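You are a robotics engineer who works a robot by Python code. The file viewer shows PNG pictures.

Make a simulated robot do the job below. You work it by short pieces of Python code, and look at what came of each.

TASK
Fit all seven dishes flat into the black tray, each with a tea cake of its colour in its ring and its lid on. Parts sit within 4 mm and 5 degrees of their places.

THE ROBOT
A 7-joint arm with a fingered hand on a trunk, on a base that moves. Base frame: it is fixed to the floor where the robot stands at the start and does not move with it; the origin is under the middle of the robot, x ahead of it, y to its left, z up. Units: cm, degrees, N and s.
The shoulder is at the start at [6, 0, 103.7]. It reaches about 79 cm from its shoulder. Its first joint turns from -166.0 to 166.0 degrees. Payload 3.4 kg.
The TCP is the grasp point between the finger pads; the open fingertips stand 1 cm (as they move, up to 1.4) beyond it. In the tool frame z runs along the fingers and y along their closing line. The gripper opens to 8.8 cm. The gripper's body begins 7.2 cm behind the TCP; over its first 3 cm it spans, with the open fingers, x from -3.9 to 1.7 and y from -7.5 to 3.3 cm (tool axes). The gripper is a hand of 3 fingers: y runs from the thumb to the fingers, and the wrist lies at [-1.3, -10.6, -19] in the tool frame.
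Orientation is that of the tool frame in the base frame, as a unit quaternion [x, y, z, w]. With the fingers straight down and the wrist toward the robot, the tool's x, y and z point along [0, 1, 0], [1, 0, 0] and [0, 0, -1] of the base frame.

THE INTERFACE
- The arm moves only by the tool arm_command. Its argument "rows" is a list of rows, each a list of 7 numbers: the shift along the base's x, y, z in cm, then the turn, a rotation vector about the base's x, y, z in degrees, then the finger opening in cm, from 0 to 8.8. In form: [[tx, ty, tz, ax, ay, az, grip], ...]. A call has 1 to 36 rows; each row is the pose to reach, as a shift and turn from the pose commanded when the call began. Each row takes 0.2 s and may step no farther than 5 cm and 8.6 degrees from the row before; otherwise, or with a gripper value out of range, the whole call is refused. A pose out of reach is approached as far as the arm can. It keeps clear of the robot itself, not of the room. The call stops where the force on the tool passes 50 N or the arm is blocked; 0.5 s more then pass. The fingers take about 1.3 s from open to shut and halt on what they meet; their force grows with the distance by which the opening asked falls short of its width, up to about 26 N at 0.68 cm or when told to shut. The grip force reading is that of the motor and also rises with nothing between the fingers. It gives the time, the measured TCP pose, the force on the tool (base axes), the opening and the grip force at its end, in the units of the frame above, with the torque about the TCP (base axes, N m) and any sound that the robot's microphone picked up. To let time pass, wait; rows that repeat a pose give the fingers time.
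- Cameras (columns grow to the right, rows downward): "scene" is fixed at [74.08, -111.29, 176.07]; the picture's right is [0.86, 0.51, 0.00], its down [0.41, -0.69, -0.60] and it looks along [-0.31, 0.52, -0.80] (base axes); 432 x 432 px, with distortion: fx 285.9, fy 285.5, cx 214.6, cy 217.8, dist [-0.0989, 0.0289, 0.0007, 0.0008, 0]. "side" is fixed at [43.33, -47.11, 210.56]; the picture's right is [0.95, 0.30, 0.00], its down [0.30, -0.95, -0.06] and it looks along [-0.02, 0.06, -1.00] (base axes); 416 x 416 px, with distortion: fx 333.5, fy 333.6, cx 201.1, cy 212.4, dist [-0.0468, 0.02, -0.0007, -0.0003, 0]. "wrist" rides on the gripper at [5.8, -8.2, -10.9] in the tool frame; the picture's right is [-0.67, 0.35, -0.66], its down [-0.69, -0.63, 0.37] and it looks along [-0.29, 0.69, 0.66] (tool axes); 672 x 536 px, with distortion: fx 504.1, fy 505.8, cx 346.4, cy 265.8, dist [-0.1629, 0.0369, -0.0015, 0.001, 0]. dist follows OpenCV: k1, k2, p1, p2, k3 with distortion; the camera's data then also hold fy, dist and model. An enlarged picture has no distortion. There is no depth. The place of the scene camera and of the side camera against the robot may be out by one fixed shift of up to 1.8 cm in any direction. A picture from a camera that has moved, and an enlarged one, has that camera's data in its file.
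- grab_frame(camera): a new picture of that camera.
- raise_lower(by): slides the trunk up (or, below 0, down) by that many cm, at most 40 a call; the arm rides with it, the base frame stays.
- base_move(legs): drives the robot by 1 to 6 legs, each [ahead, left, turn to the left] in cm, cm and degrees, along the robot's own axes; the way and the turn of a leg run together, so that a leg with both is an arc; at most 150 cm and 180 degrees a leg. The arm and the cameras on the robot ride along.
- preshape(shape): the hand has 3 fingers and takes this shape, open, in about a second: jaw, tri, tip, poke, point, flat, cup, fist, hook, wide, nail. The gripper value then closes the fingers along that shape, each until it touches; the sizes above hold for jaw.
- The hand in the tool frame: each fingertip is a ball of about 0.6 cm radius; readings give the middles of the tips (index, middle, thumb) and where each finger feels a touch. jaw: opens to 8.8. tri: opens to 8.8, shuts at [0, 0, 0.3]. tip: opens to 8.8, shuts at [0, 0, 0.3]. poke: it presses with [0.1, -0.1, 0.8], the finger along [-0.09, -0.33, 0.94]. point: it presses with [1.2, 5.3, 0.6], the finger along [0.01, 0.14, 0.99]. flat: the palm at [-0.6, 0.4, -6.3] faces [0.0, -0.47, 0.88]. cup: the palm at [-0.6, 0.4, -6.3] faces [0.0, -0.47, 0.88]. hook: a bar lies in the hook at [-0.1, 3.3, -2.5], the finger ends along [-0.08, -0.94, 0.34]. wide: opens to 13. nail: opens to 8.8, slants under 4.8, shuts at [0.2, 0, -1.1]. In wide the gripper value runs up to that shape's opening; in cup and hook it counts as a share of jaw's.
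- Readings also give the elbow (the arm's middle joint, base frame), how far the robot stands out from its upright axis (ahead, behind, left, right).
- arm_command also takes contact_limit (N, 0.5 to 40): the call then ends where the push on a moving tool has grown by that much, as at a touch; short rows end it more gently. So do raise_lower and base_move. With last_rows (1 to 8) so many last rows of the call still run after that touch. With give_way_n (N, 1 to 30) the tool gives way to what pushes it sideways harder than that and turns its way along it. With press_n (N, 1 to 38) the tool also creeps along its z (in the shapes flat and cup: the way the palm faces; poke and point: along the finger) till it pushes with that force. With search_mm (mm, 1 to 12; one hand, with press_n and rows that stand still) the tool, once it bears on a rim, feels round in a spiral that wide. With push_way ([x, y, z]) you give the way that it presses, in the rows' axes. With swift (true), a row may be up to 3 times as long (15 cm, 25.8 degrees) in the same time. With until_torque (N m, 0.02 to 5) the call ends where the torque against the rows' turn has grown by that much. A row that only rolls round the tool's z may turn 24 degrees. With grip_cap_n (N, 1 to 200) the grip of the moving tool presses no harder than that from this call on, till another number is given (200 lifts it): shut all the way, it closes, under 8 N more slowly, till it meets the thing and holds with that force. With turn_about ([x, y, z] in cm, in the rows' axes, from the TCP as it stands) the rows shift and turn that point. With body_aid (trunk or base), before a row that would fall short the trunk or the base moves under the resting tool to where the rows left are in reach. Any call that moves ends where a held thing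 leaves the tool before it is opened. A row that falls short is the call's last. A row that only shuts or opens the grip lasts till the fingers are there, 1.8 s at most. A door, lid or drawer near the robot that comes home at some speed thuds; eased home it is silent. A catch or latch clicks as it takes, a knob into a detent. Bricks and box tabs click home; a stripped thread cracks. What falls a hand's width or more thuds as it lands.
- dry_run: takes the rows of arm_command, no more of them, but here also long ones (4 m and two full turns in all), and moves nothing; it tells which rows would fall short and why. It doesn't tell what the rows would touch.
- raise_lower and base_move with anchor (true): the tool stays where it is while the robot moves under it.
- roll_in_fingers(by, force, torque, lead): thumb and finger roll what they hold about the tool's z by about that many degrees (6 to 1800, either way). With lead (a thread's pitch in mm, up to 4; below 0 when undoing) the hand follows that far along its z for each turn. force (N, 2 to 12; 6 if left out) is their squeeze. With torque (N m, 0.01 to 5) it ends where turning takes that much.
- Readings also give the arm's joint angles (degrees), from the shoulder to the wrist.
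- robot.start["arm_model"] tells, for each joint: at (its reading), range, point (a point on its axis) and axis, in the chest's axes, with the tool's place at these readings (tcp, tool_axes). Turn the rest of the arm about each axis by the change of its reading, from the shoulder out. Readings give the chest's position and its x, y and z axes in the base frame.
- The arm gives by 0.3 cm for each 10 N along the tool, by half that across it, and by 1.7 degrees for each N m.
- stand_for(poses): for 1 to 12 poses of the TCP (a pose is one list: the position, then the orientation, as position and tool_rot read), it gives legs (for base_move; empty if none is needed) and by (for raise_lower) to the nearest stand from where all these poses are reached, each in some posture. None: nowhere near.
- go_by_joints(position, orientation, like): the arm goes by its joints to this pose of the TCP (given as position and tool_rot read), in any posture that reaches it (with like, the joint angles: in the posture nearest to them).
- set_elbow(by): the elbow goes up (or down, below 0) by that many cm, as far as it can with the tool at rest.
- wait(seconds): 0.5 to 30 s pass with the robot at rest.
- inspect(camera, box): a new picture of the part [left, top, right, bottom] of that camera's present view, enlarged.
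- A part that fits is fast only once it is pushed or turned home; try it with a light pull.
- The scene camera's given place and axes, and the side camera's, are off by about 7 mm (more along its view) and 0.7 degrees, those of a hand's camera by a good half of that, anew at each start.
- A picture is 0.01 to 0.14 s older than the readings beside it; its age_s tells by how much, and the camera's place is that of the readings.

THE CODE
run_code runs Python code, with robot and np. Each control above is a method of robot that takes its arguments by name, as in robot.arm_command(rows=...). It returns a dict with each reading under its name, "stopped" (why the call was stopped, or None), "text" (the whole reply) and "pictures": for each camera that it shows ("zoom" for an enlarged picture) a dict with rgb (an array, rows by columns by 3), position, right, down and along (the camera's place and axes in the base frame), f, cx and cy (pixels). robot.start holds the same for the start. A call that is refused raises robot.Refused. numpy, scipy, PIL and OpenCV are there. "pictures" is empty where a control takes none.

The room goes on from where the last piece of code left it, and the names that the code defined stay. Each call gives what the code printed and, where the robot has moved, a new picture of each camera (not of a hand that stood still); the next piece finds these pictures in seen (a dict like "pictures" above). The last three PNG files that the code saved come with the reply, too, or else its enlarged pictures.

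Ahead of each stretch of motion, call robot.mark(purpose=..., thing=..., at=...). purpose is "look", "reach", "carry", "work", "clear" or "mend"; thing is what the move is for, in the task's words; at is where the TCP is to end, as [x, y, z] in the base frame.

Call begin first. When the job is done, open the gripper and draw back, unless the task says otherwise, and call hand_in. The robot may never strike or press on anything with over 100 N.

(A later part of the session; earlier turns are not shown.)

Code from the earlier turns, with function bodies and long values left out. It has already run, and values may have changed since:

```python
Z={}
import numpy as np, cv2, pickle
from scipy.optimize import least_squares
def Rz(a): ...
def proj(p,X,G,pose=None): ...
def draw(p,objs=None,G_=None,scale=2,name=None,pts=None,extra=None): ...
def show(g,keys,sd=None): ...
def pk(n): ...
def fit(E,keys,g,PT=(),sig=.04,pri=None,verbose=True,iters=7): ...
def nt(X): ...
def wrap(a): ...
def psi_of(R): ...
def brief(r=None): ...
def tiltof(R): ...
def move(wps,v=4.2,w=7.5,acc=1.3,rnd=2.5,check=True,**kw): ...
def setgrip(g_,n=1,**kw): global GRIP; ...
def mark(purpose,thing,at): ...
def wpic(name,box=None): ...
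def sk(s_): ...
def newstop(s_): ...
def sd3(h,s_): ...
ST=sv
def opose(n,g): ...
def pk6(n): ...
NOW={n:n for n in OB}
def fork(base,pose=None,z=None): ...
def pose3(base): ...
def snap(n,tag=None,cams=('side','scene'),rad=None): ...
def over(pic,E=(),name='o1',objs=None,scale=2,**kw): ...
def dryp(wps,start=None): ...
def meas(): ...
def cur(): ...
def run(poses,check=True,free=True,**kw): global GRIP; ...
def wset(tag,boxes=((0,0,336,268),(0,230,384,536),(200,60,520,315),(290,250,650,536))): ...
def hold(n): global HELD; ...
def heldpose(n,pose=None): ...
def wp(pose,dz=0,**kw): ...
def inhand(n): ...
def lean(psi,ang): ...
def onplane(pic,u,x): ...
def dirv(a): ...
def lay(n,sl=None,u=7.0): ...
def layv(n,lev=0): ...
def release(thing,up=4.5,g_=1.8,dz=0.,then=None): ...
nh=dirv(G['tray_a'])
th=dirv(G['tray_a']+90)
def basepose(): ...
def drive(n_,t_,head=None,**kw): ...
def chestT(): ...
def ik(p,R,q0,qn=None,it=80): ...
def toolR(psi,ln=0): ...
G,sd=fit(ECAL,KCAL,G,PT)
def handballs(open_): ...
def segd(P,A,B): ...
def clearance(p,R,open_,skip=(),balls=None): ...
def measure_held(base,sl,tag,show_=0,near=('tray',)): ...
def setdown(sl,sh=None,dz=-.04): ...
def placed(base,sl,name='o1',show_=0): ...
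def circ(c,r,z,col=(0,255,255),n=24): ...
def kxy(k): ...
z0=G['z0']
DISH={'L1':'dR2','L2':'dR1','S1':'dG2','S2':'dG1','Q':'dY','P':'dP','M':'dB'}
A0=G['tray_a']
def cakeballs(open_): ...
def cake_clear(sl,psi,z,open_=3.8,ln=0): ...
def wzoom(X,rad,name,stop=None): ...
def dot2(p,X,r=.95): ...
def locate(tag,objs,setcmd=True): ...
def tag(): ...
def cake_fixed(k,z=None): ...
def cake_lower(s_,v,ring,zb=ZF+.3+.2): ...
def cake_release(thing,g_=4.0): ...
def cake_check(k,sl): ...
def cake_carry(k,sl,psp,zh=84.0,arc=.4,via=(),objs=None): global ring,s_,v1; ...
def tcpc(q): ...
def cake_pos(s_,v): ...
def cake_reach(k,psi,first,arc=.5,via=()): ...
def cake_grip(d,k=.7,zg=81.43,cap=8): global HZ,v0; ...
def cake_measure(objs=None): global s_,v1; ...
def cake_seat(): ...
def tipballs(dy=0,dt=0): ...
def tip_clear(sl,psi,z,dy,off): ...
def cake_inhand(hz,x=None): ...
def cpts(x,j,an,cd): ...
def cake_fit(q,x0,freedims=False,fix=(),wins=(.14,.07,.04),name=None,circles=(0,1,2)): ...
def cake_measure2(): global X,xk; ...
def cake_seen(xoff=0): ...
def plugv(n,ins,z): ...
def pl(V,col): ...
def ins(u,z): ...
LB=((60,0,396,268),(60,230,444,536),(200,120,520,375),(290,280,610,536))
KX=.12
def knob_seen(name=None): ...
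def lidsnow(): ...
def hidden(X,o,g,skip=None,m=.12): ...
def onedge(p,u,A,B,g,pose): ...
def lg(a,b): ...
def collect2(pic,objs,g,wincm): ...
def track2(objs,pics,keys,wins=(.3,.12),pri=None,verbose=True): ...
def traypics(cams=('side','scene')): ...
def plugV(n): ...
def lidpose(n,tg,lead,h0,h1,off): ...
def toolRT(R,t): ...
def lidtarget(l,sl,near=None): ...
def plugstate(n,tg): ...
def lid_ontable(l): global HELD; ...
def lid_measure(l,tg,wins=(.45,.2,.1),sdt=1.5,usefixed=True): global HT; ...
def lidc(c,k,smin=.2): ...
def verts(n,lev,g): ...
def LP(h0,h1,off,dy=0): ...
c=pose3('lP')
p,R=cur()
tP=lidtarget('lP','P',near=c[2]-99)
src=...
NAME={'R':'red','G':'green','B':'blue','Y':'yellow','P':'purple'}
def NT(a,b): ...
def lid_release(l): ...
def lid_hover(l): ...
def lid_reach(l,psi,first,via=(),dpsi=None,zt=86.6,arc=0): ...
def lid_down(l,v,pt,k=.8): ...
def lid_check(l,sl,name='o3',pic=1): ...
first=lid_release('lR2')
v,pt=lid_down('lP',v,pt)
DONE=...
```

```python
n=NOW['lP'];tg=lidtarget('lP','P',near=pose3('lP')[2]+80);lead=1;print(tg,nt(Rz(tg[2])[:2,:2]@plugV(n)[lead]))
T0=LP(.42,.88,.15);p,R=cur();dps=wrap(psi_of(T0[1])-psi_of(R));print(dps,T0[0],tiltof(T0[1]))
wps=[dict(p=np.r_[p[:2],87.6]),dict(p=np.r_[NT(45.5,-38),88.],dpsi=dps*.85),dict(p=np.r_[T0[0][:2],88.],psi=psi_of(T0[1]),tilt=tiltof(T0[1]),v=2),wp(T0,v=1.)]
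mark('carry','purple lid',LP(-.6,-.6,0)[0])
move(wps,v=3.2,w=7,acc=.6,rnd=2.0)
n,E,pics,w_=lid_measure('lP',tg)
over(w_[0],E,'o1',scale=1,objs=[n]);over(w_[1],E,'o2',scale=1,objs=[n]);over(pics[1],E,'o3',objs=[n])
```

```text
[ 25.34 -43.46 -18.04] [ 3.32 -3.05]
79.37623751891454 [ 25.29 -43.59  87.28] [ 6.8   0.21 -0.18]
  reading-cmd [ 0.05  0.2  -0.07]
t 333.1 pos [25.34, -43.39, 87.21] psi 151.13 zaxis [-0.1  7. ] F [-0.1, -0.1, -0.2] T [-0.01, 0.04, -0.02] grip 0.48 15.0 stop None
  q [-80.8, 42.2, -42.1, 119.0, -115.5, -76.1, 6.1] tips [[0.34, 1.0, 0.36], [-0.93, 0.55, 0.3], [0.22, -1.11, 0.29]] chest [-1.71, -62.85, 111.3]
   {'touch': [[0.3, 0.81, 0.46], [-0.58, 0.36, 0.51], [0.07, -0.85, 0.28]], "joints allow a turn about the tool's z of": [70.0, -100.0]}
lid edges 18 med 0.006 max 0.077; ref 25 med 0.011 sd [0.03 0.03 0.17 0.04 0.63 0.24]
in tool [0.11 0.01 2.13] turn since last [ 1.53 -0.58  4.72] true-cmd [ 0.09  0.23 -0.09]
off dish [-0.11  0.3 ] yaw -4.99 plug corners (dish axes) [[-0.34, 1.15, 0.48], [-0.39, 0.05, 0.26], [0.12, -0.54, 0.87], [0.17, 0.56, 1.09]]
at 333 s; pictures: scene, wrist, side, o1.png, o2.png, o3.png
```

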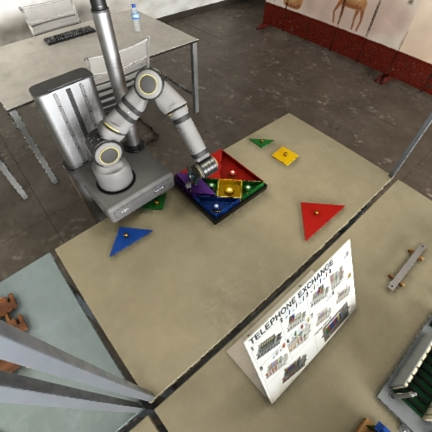

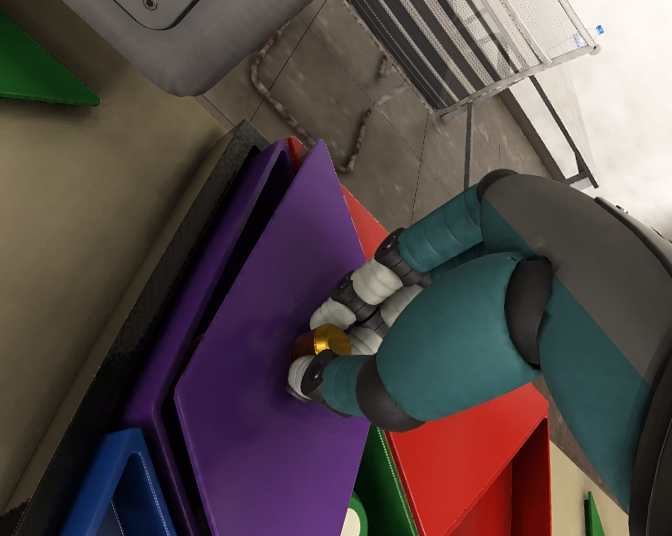

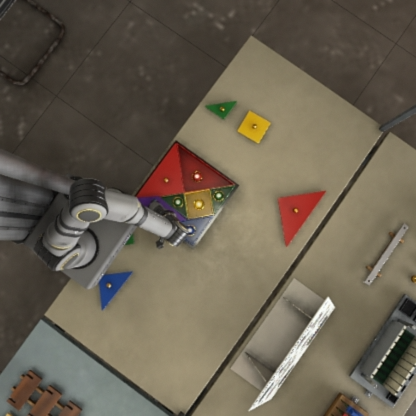

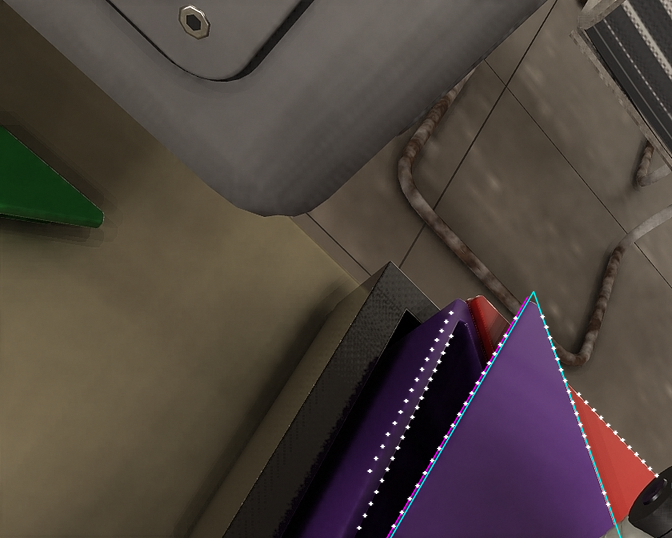

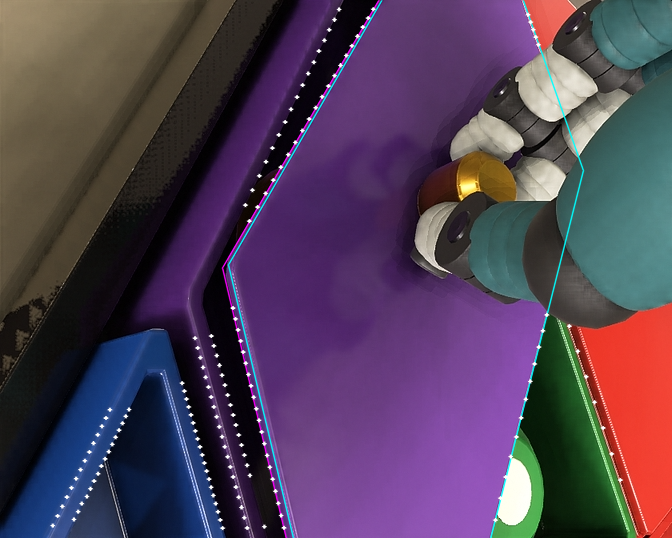

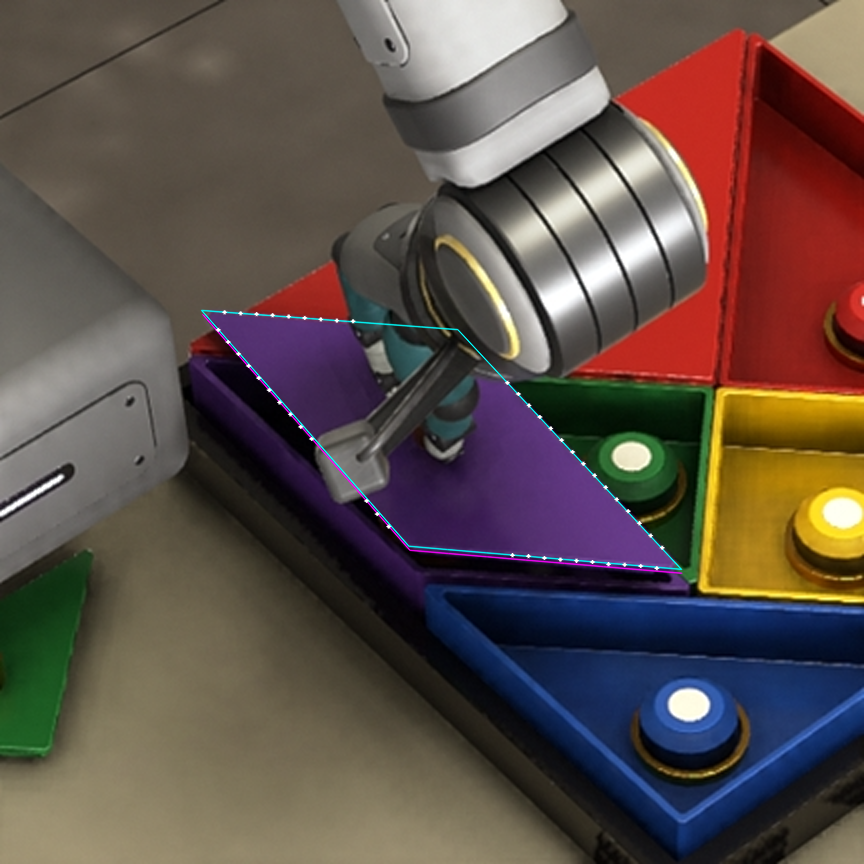

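```python
move([wp(LP(.32,.8,.15,-.8)),wp(LP(.1,.58,.15))],v=.35,w=1.8,acc=.25,rnd=0)
n,E,pics,w_=lid_measure('lP',tg,wins=(.3,.1),sdt=1)
over(w_[0],E,'o1',scale=1,objs=[n]);over(w_[1],E,'o2',scale=1,objs=[n])
```

```text
reading-cmd [-0.04 -0.03  0.04]
t 334.3 pos [25.34, -43.75, 87.2] psi 156.42 zaxis [-1.9  6.8] F [0.2, 0.3, -0.5] T [-0.01, -0.01, -0.03] grip 0.47 15.1 stop None
  q [-80.0, 43.7, -41.4, 116.4, -118.6, -78.5, 4.2] tips [[0.59, 1.11, 0.4], [-0.88, 0.71, 0.35], [0.12, -1.16, 0.32]] chest [-1.71, -62.85, 111.3]
   {'touch': [[0.47, 0.64, 0.46], [-0.65, 0.44, 0.3], [0.02, -0.77, 0.28]], "joints allow a turn about the tool's z of": [70.0, -100.0]}
lid edges 19 med 0.007 max 0.113; ref 20 med 0.014 sd [0.03 0.02 0.16 0.03 0.5  0.24]
in tool [-0.03  0.16  2.31] turn since last [ 0.76  0.28 -6.09] true-cmd [ 0.01 -0.05  0.12]
off dish [-0.17  0.  ] yaw 6.20 plug corners (dish axes) [[0.21, -0.98, 0.41], [0.13, 0.4, 0.26], [-0.55, 0.99, 0.87], [-0.48, -0.39, 1.02]]
at 334 s; pictures: scene, wrist, side, o1.png, o2.png
```

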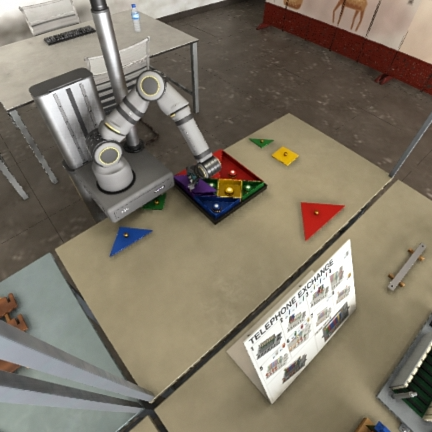

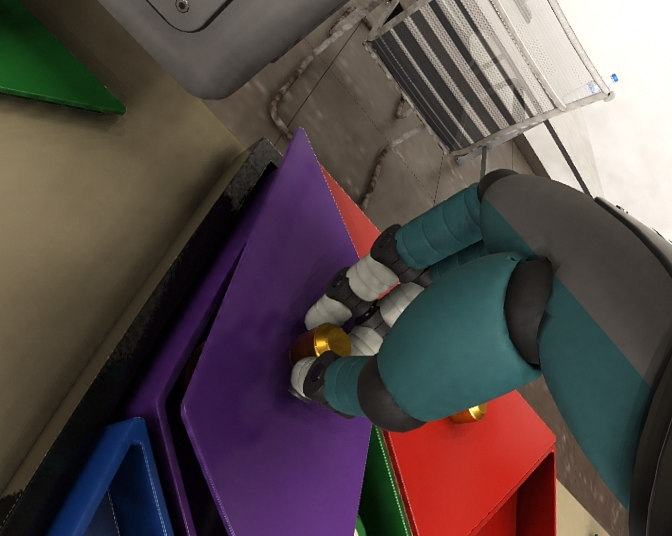

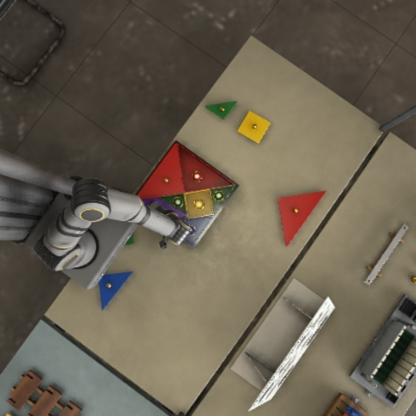

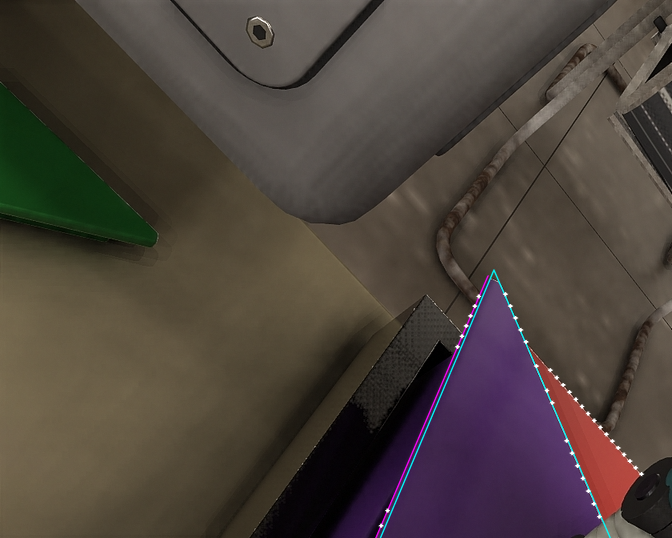

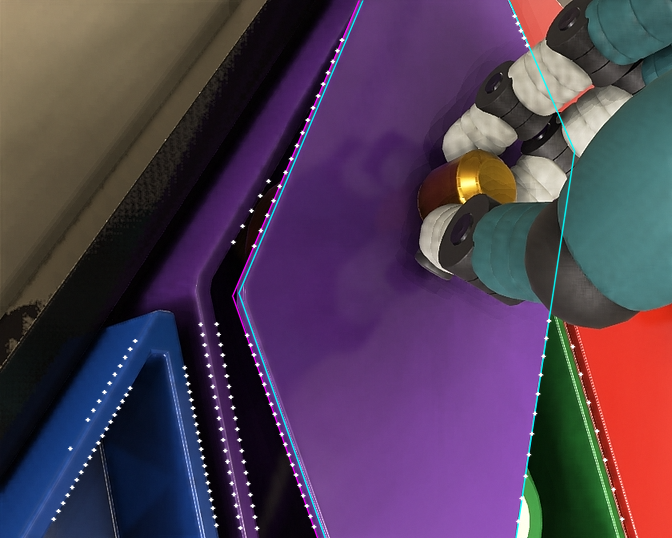

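```python
move([wp(LP(.1,.58,.18))],v=.15,w=.8,acc=.1,rnd=0)
n,E,pics,w_=lid_measure('lP',tg,wins=(.45,.2,.1),sdt=1)
over(w_[0],E,'o1',scale=1,objs=[n]);over(w_[1],E,'o2',scale=1,objs=[n])
```

```text
reading-cmd [-0.14  0.13  0.04]
t 336.6 pos [25.39, -43.5, 87.14] psi 150.21 zaxis [-2.3  7.8] F [0.3, 0.9, -0.9] T [0.0, -0.03, 0.0] grip 0.49 14.5 stop None
  q [-78.3, 43.5, -41.0, 117.8, -115.2, -78.4, 6.2] tips [[1.2, 0.7, 0.28], [-0.92, 0.47, 0.23], [-0.47, -0.69, 0.06]] chest [-1.71, -62.86, 111.3]
   {'touch': [[0.97, 0.4, 0.29], [-0.49, 0.47, 0.29], [-0.15, -0.44, 0.06]], "joints allow a turn about the tool's z of": [70.0, -110.0]}
lid edges 3 med 0.008 max 0.010; ref 16 med 0.009 sd [0.07 0.04 0.27 0.2  1.   1.  ]
in tool [ 0.41 -0.07  2.1 ] turn since last [-0.16  0.    0.28] true-cmd [-0.05  0.22 -0.01]
off dish [-0.09 -0.07] yaw -0.27 plug corners (dish axes) [[-0.11, -0.02, 0.59], [-0.12, -0.05, 0.11], [-0.08, -0.11, 0.59], [-0.07, -0.08, 1.07]]
at 337 s; pictures: scene, wrist, side, o1.png, o2.png
```

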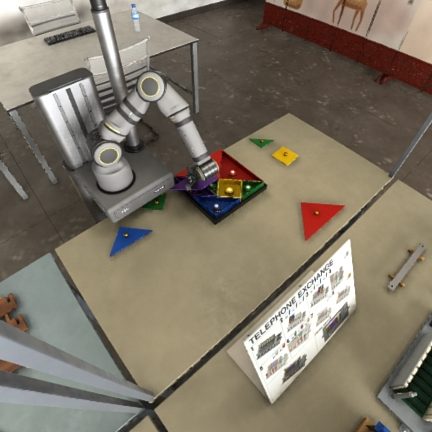

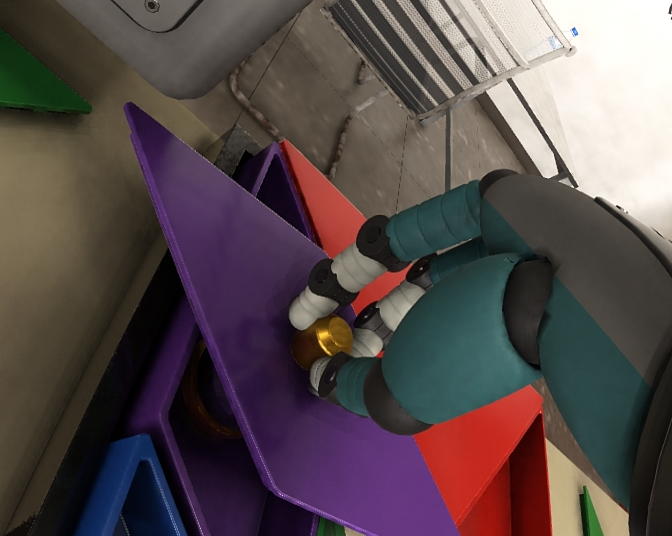

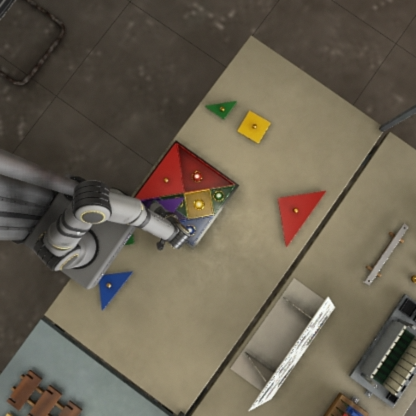

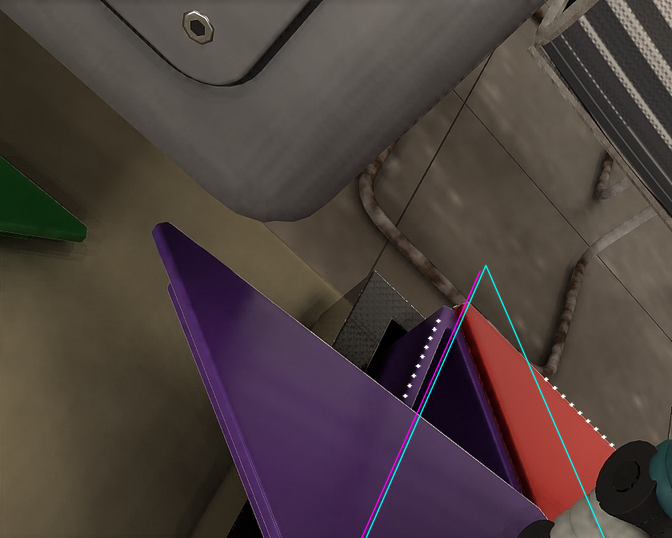

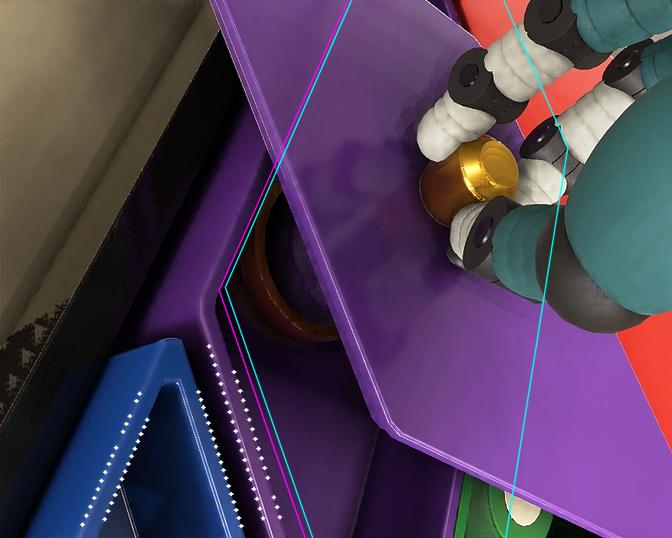

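```python
b=wpic('tmp2');sA=newstop('p'+tag());b['stop']=sA
n=fork('lP');V0=lambda g:verts(n,1,g)
print(V0(G))
ps=snap(n,rad=15);draw(Z[ps[0]],[],name='o2',scale=2);draw(Z[ps[1]],[],name='o3',scale=2);draw(b,[],name='o1',scale=1)
```

```text
[[ 14.49 -43.59  85.78]
 [ 27.45 -47.85  85.27]
 [ 35.97 -43.6   85.8 ]
 [ 23.   -39.34  86.31]]
at 337 s; pictures: o2.png, o3.png, o1.png
```

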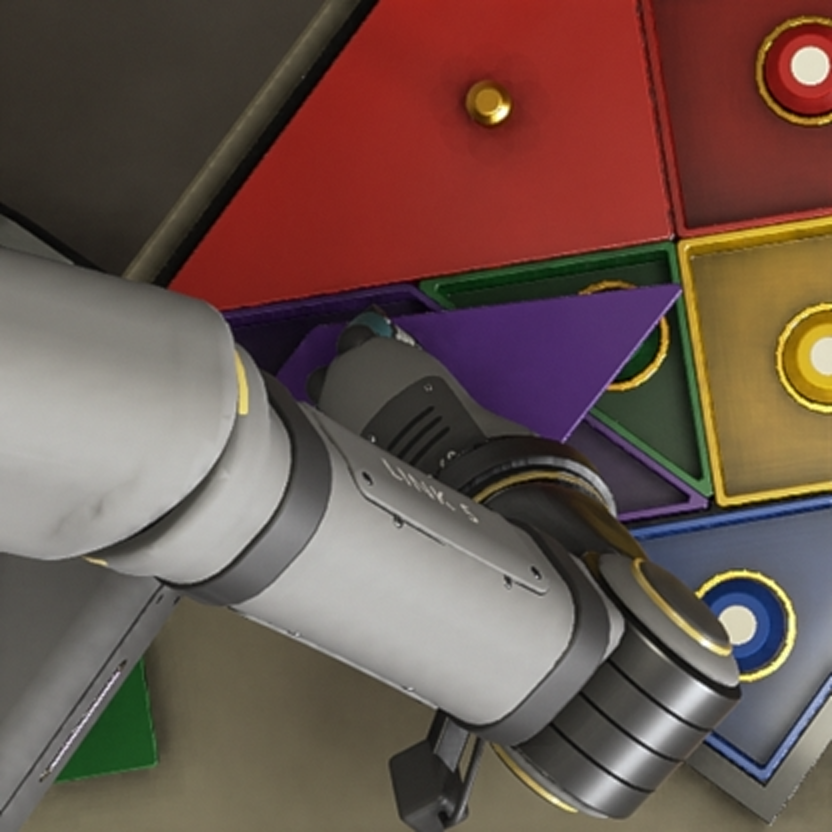

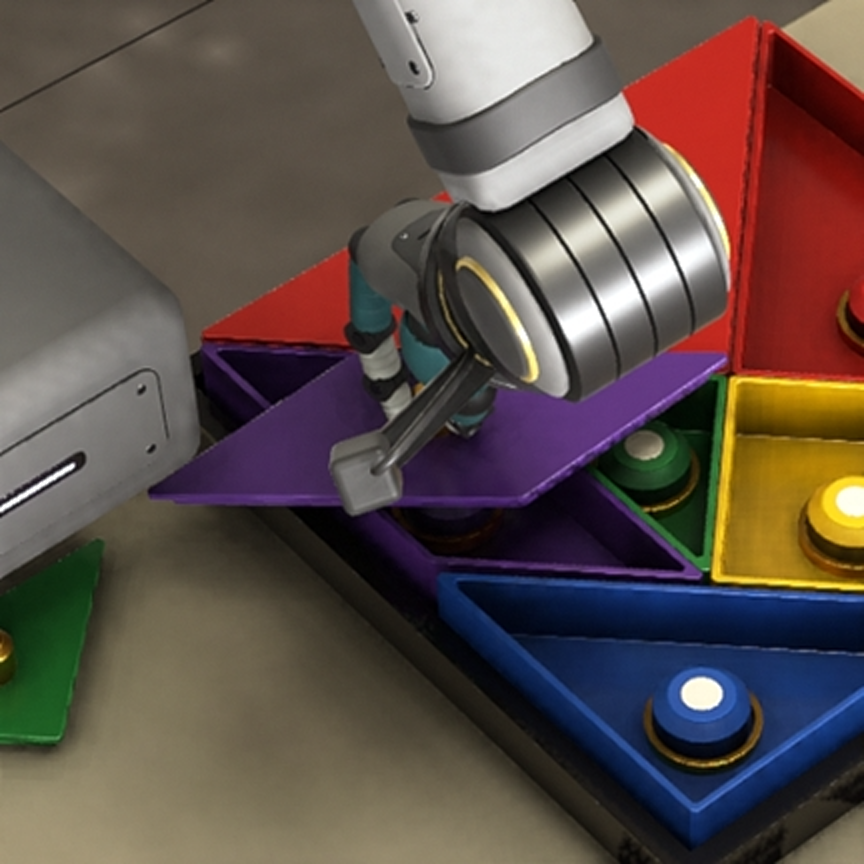

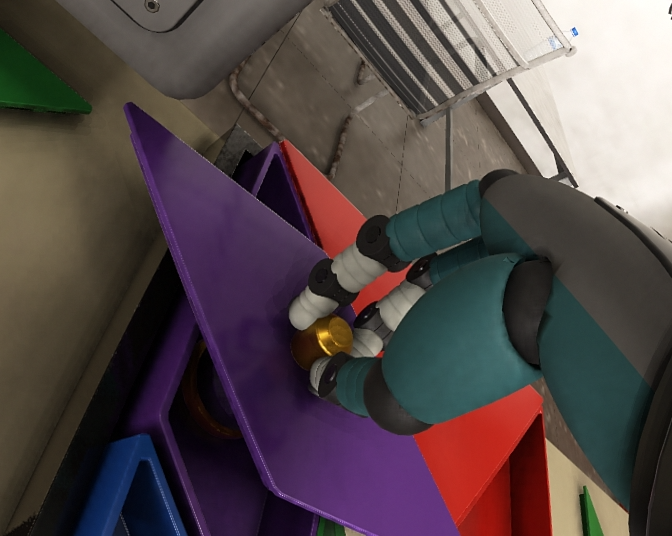

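```python
Z['wlp']=b
PT=[('wlp',np.array([122,97.]),lambda h:verts(n,1,h)[0],.1,18),('wlp',np.array([278,487.]),lambda h:verts(n,1,h)[1],.1,10),
    (ps[1],np.array([143,494])/2,lambda h:verts(n,1,h)[0],.15,110),(ps[1],np.array([525,497])/2,lambda h:verts(n,1,h)[1],.15,110),(ps[1],np.array([733,351])/2,lambda h:verts(n,1,h)[2],.15,110),(ps[0],np.array([686,283])/2,lambda h:verts(n,1,h)[2],.15,125)]
G[n+'_a']+=45;G[n+'_rx']=0;G[n+'_ry']=0
for it in range(2):
    g,sd=fit([],pk6(n),G,PT=PT);G.update(g)
show(G,pk6(n),sd);hold(n);HB=HELD
n,E,pics,w_=lid_measure('lP',tg,wins=(.3,.15,.1),sdt=2)
show(G,pk6(n));print(verts(n,1,G));M=meas()[1].as_matrix();print('lid up in tool',M.T@opose(n,G)[0][:,2])
over(w_[0],E,'o1',scale=1,objs=[n]);over(pics[1],E,'o2',objs=[n])
```

```text
edges 0 med|r| 0.000 p90 0.000 pts [ 0.3  0.1  0.2  2.  -1.   0.3 -1.   0.1  0.2  0.  -0.  -0.4]
edges 0 med|r| 0.000 p90 0.000 pts [ 0.3  0.1  0.2  1.9 -1.   0.3 -1.1  0.1  0.2  0.  -0.  -0.3]
lPv172_x 25.26(0.10); lPv172_y -43.48(0.10); lPv172_a 24.68(0.65); lPv172_z 5.23(0.18); lPv172_rx 5.05(2.39); lPv172_ry -5.87(1.88)
lid edges 16 med 0.018 max 0.096; ref 27 med 0.009 sd [0.03 0.05 0.39 0.05 0.56 0.36]
in tool [0.41 0.07 1.98] turn since last [-1.57 -0.72  0.25] true-cmd [-0.04  0.23 -0.01]
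off dish [-0.21 -0.04] yaw 42.45 plug corners (dish axes) [[4.35, -5.5, -0.64], [0.97, 2.99, 0.95], [-4.76, 5.43, 2.11], [-1.39, -3.06, 0.51]]
lPv174_x 25.13; lPv174_y -43.43; lPv174_a 24.40; lPv174_z 5.08; lPv174_rx 6.36; lPv174_ry -5.01
[[ 17.22 -50.73  84.43]
 [ 29.58 -45.18  86.14]
 [ 32.88 -36.33  87.42]
 [ 20.52 -41.87  85.71]]
lid up in tool [ 0.04  0.12 -0.99]
at 337 s; pictures: o1.png, o2.png
```

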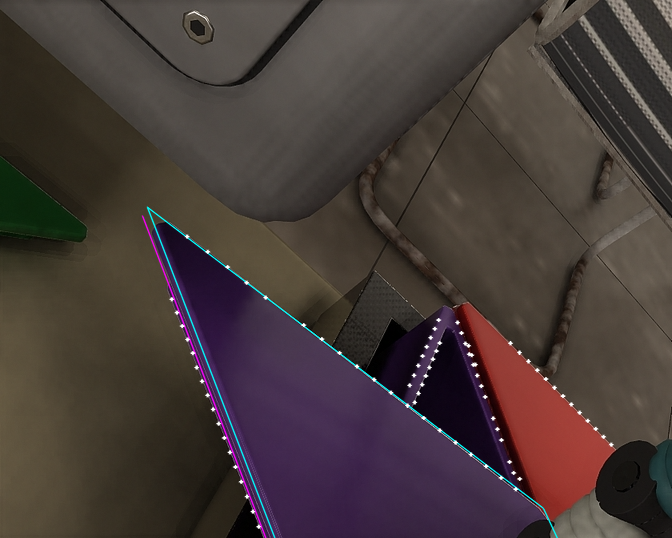

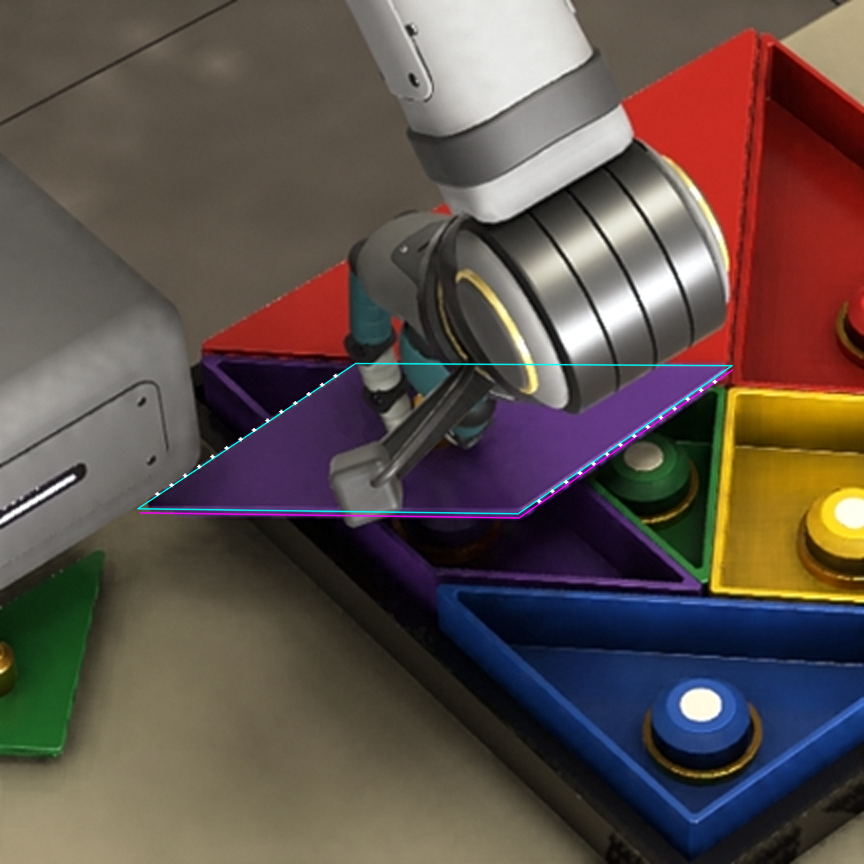

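```python
p,R=cur();mark('mend','purple lid',p+[0,0,.8])
r=run([(p+[0,0,z],R,0) for z in (.3,.6,.8,.8)],check=False,grip_cap_n=7);brief()
```

```text
reading-cmd [0.16 0.13 0.15]
t 337.9 pos [25.67, -43.48, 88.06] psi 150.21 zaxis [-2.3  7.8] F [-0.6, 0.1, -0.5] T [0.0, 0.01, 0.0] grip 0.65 6.6 stop None
  q [-78.7, 42.0, -41.7, 117.9, -116.2, -78.9, 7.2] tips [[0.73, 1.43, 0.5], [-0.96, 0.32, 0.22], [-0.3, -0.71, 0.04]] chest [-1.71, -62.86, 111.3]
   {'touch': [[0.57, 1.17, 0.38], [-0.56, 0.34, 0.33], [-0.11, -0.29, 0.18]], "joints allow a turn about the tool's z of": [70.0, -100.0]}
at 338 s; pictures: scene, wrist, side
```

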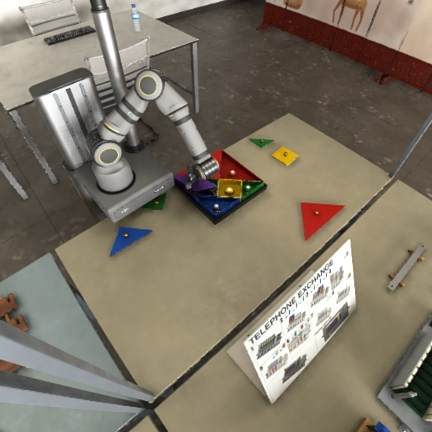

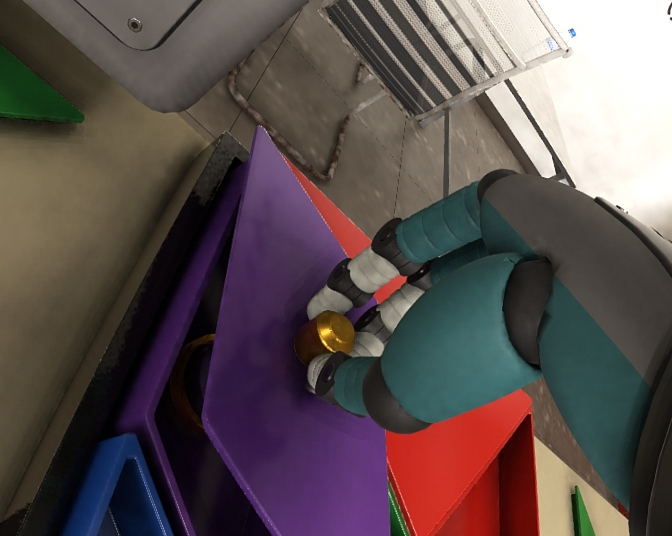

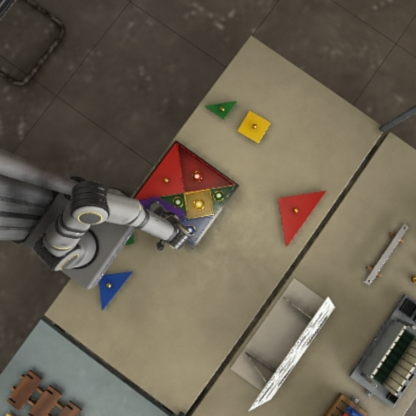

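```python
def lid_init(l,pts):
    b=wpic('wlp');n=fork(l);heldpose(n);p,R=meas();kn=lambda h:opose(n,h)[1]+opose(n,h)[0][:,2]*1.85
    PT=[('wlp',np.array(u,float),(lambda h,i=i:verts(n,1,h)[i]),.1,14) for i,u in pts]
    t=np.array(ST['touch']);c=p+R.apply((t[0]+t[2])/2*[1,1,1]) if t.dtype!=object else p
    def f(v):
        h=dict(G);h.update(zip(pk6(n),v));r=[(proj(b,X(h),h)[0]-u)/3 for _,u,X,_,_ in PT]
        return np.r_[np.ravel(r),(kn(h)-c)/.15,(v[4:]-x0[4:])/6]
    x0=np.array([G[k] for k in pk6(n)]);s=least_squares(f,x0);G.update(zip(pk6(n),map(float,s.x)));hold(n);show(G,pk6(n));print(s.fun.round(1))
lid_init('lP',[(0,(257,117)),(1,(205,421))])
n,E,pics,w_=lid_measure('lP',tg,wins=(.5,.3,.15,.1),sdt=3)
show(G,pk6(n));M=meas()[1].as_matrix();print('lid up in tool',M.T@opose(n,G)[0][:,2])
over(w_[0],E,'o1',scale=1,objs=[n]);over(w_[1],E,'o3',scale=1,objs=[n]);over(pics[1],E,'o2',objs=[n])
```

```text
lPv176_x 25.29; lPv176_y -43.32; lPv176_a -9.74; lPv176_z 5.94; lPv176_rx 4.35; lPv176_ry -5.98
[ 0.1  0.1  0.   0.2 -0.4 -0.3 -0.  -0.3 -0.2]
lid edges 20 med 0.010 max 0.122; ref 18 med 0.006 sd [0.03 0.03 0.19 0.03 0.58 0.22]
in tool [0.13 0.37 2.18] turn since last [-1.98 -3.56 -0.12] true-cmd [0.16 0.12 0.16]
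off dish [-0.22  0.29] yaw 8.04 plug corners (dish axes) [[0.34, -0.88, 0.34], [0.18, 0.82, 1.37], [-0.77, 1.48, 2.84], [-0.62, -0.21, 1.81]]
lPv177_x 25.22; lPv177_y -43.11; lPv177_a -10.00; lPv177_z 5.94; lPv177_rx 8.35; lPv177_ry -6.20
lid up in tool [ 0.08  0.12 -0.99]
at 338 s; pictures: o1.png, o3.png, o2.png
```

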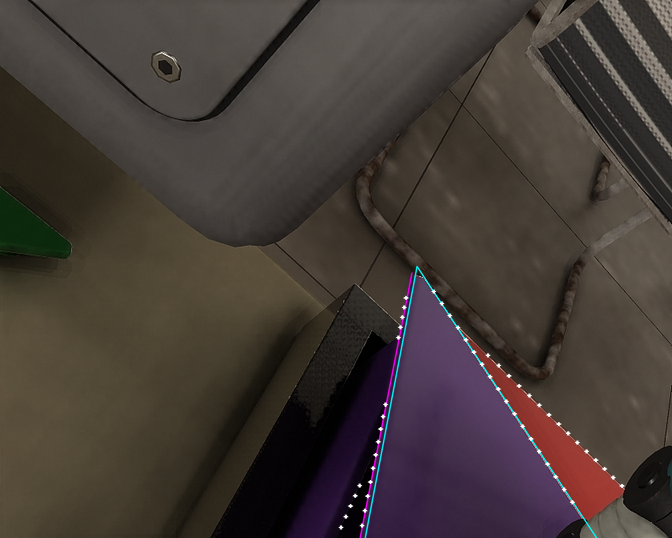

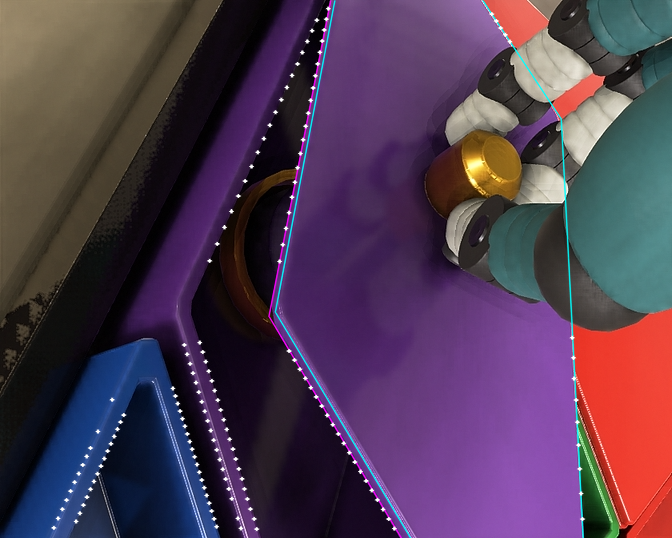

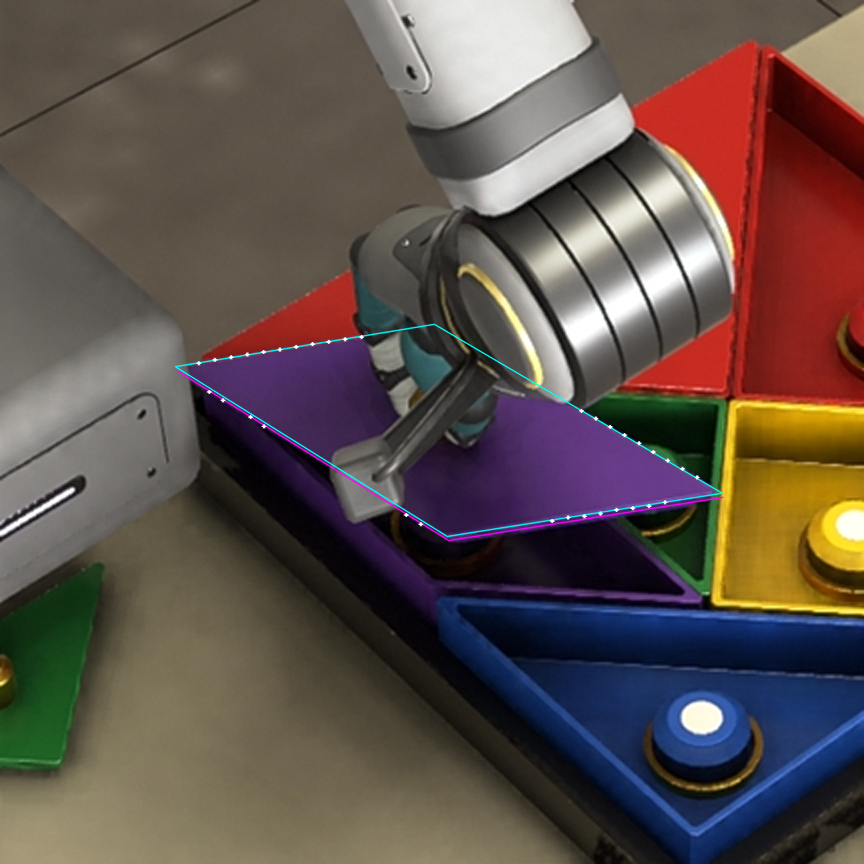

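```python
T1=LP(.14,.58,.18);print(T1[0],psi_of(T1[1]),tiltof(T1[1]))
mark('carry','purple lid',LP(-.6,-.6,0)[0])
move([wp(LP(.6,1.05,.18,1.5)),wp(T1)],v=.25,w=1.6,acc=.15,rnd=0)
n,E,pics,w_=lid_measure('lP',tg,wins=(.5,.25,.1),sdt=2)
over(w_[0],E,'o1',scale=1,objs=[n]);over(w_[1],E,'o2',scale=1,objs=[n])
```

```text
[ 25.82 -43.76  86.88] 141.78123785204875 [ 7.16  8.54 -0.03]
  reading-cmd [-0.08  0.08  0.07]
t 340.0 pos [25.74, -43.68, 86.95] psi 142.04 zaxis [-8.6  7.2] F [-0.1, -0.2, -1.0] T [-0.02, -0.01, -0.02] grip 0.48 6.7 stop None
  q [-73.6, 47.3, -39.3, 114.5, -113.0, -83.5, 12.5] tips [[0.87, 1.38, 0.46], [-0.92, 0.49, 0.22], [-0.36, -0.58, 0.04]] chest [-1.71, -62.86, 111.3]
   {'touch': [[0.62, 1.08, 0.39], [-0.58, 0.47, 0.39], [-0.21, -0.23, 0.22]], "joints allow a turn about the tool's z of": [80.0, -120.0]}
lid edges 19 med 0.012 max 0.093; ref 23 med 0.013 sd [0.04 0.03 0.22 0.03 0.58 0.23]
in tool [0.13 0.22 2.26] turn since last [-0.29  0.22 -0.46] true-cmd [-0.03  0.09  0.21]
off dish [-0.19  0.06] yaw 0.72 plug corners (dish axes) [[-0.15, -0.05, 0.62], [-0.16, 0.14, 0.08], [-0.23, 0.19, 0.49], [-0.22, 0.0, 1.02]]
at 340 s; pictures: scene, wrist, side, o1.png, o2.png
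```

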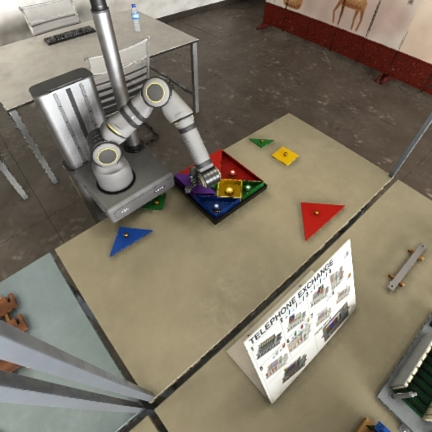

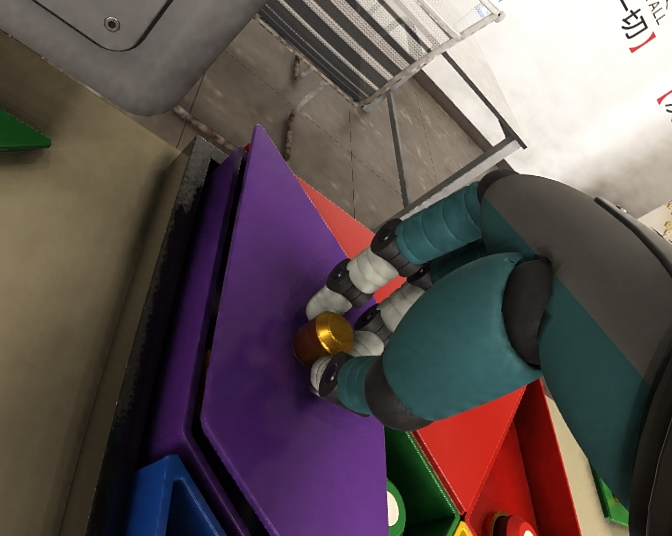

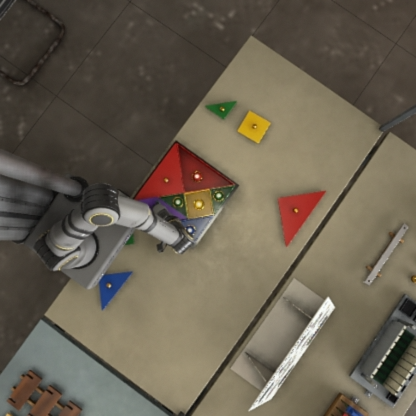

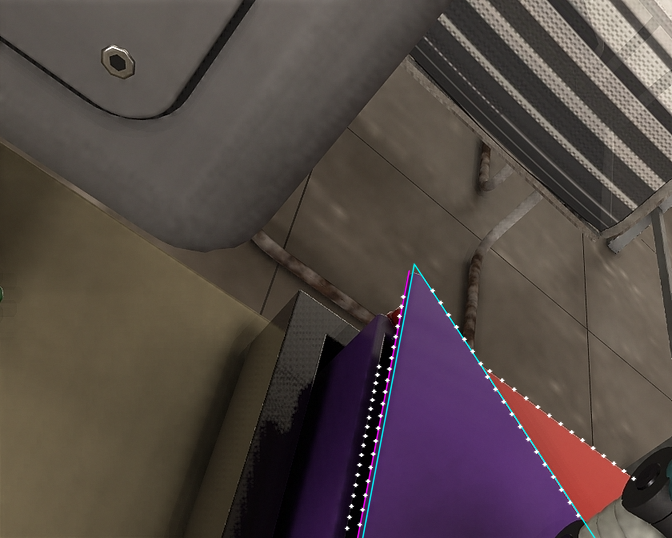

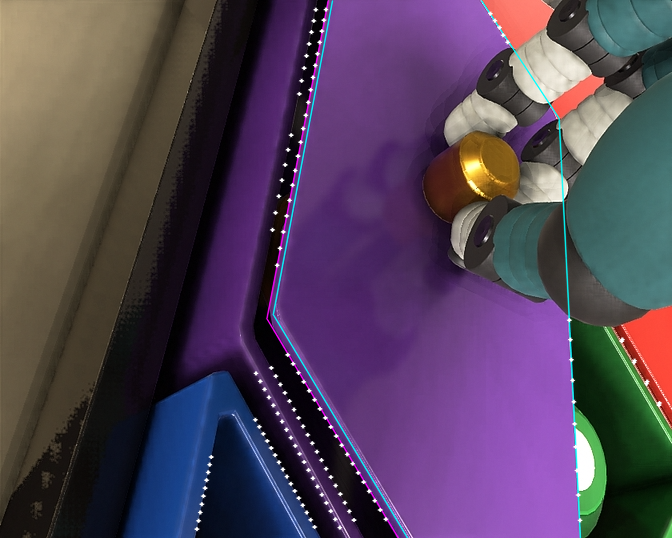

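```python
move([wp(LP(.06,.5,.17,-.1)),wp(LP(-.33,.14,.17,-.2)),wp(LP(-.36,.12,-.06,-.3)),wp(LP(-.45,-.2,-.08,-.3)),wp(LP(-.55,-.55,-.08,-.3)),wp(LP(-.62,-.62,-.06,-.3))],v=.2,w=1.4,acc=.2,rnd=0,contact_limit=3)
n,E,pics,w_=lid_measure('lP',tg,wins=(.3,.1),sdt=1)
over(w_[0],E,'o1',scale=1,objs=[n]);over(w_[1],[],'o2',scale=1,objs=[]);over(pics[1],[],'o3',objs=[])
```

```text
reading-cmd [-0.14 -0.05  0.08]
t 342.5 pos [25.81, -43.76, 85.84] psi 140.04 zaxis [-8.   0.7] F [-0.1, 0.1, 0.0] T [0.05, 0.02, 0.03] grip 0.54 6.9 stop None
  q [-76.4, 48.7, -39.9, 113.0, -114.0, -80.3, 19.2] tips [[0.87, 1.38, 0.46], [-0.92, 0.49, 0.22], [-0.39, -0.68, 0.13]] chest [-1.71, -62.85, 111.3]
   {'touch': [[0.65, 1.14, 0.4], [-0.57, 0.54, 0.32], [-0.18, -0.19, 0.16]], "joints allow a turn about the tool's z of": [80.0, -130.0]}
lid edges 16 med 0.013 max 0.082; ref 29 med 0.031 sd [0.04 0.03 0.2  0.04 0.58 0.25]
in tool [-0.15  0.43  2.31] turn since last [-1.18 -0.75 -0.55] true-cmd [-0.04 -0.03  0.07]
off dish [-0.05  0.13] yaw 0.07 plug corners (dish axes) [[-0.05, 0.12, -0.72], [-0.05, 0.13, -0.9], [-0.05, 0.14, -0.86], [-0.05, 0.12, -0.68]]
at 342 s; pictures: scene, wrist, side, o1.png, o2.png, o3.png
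```

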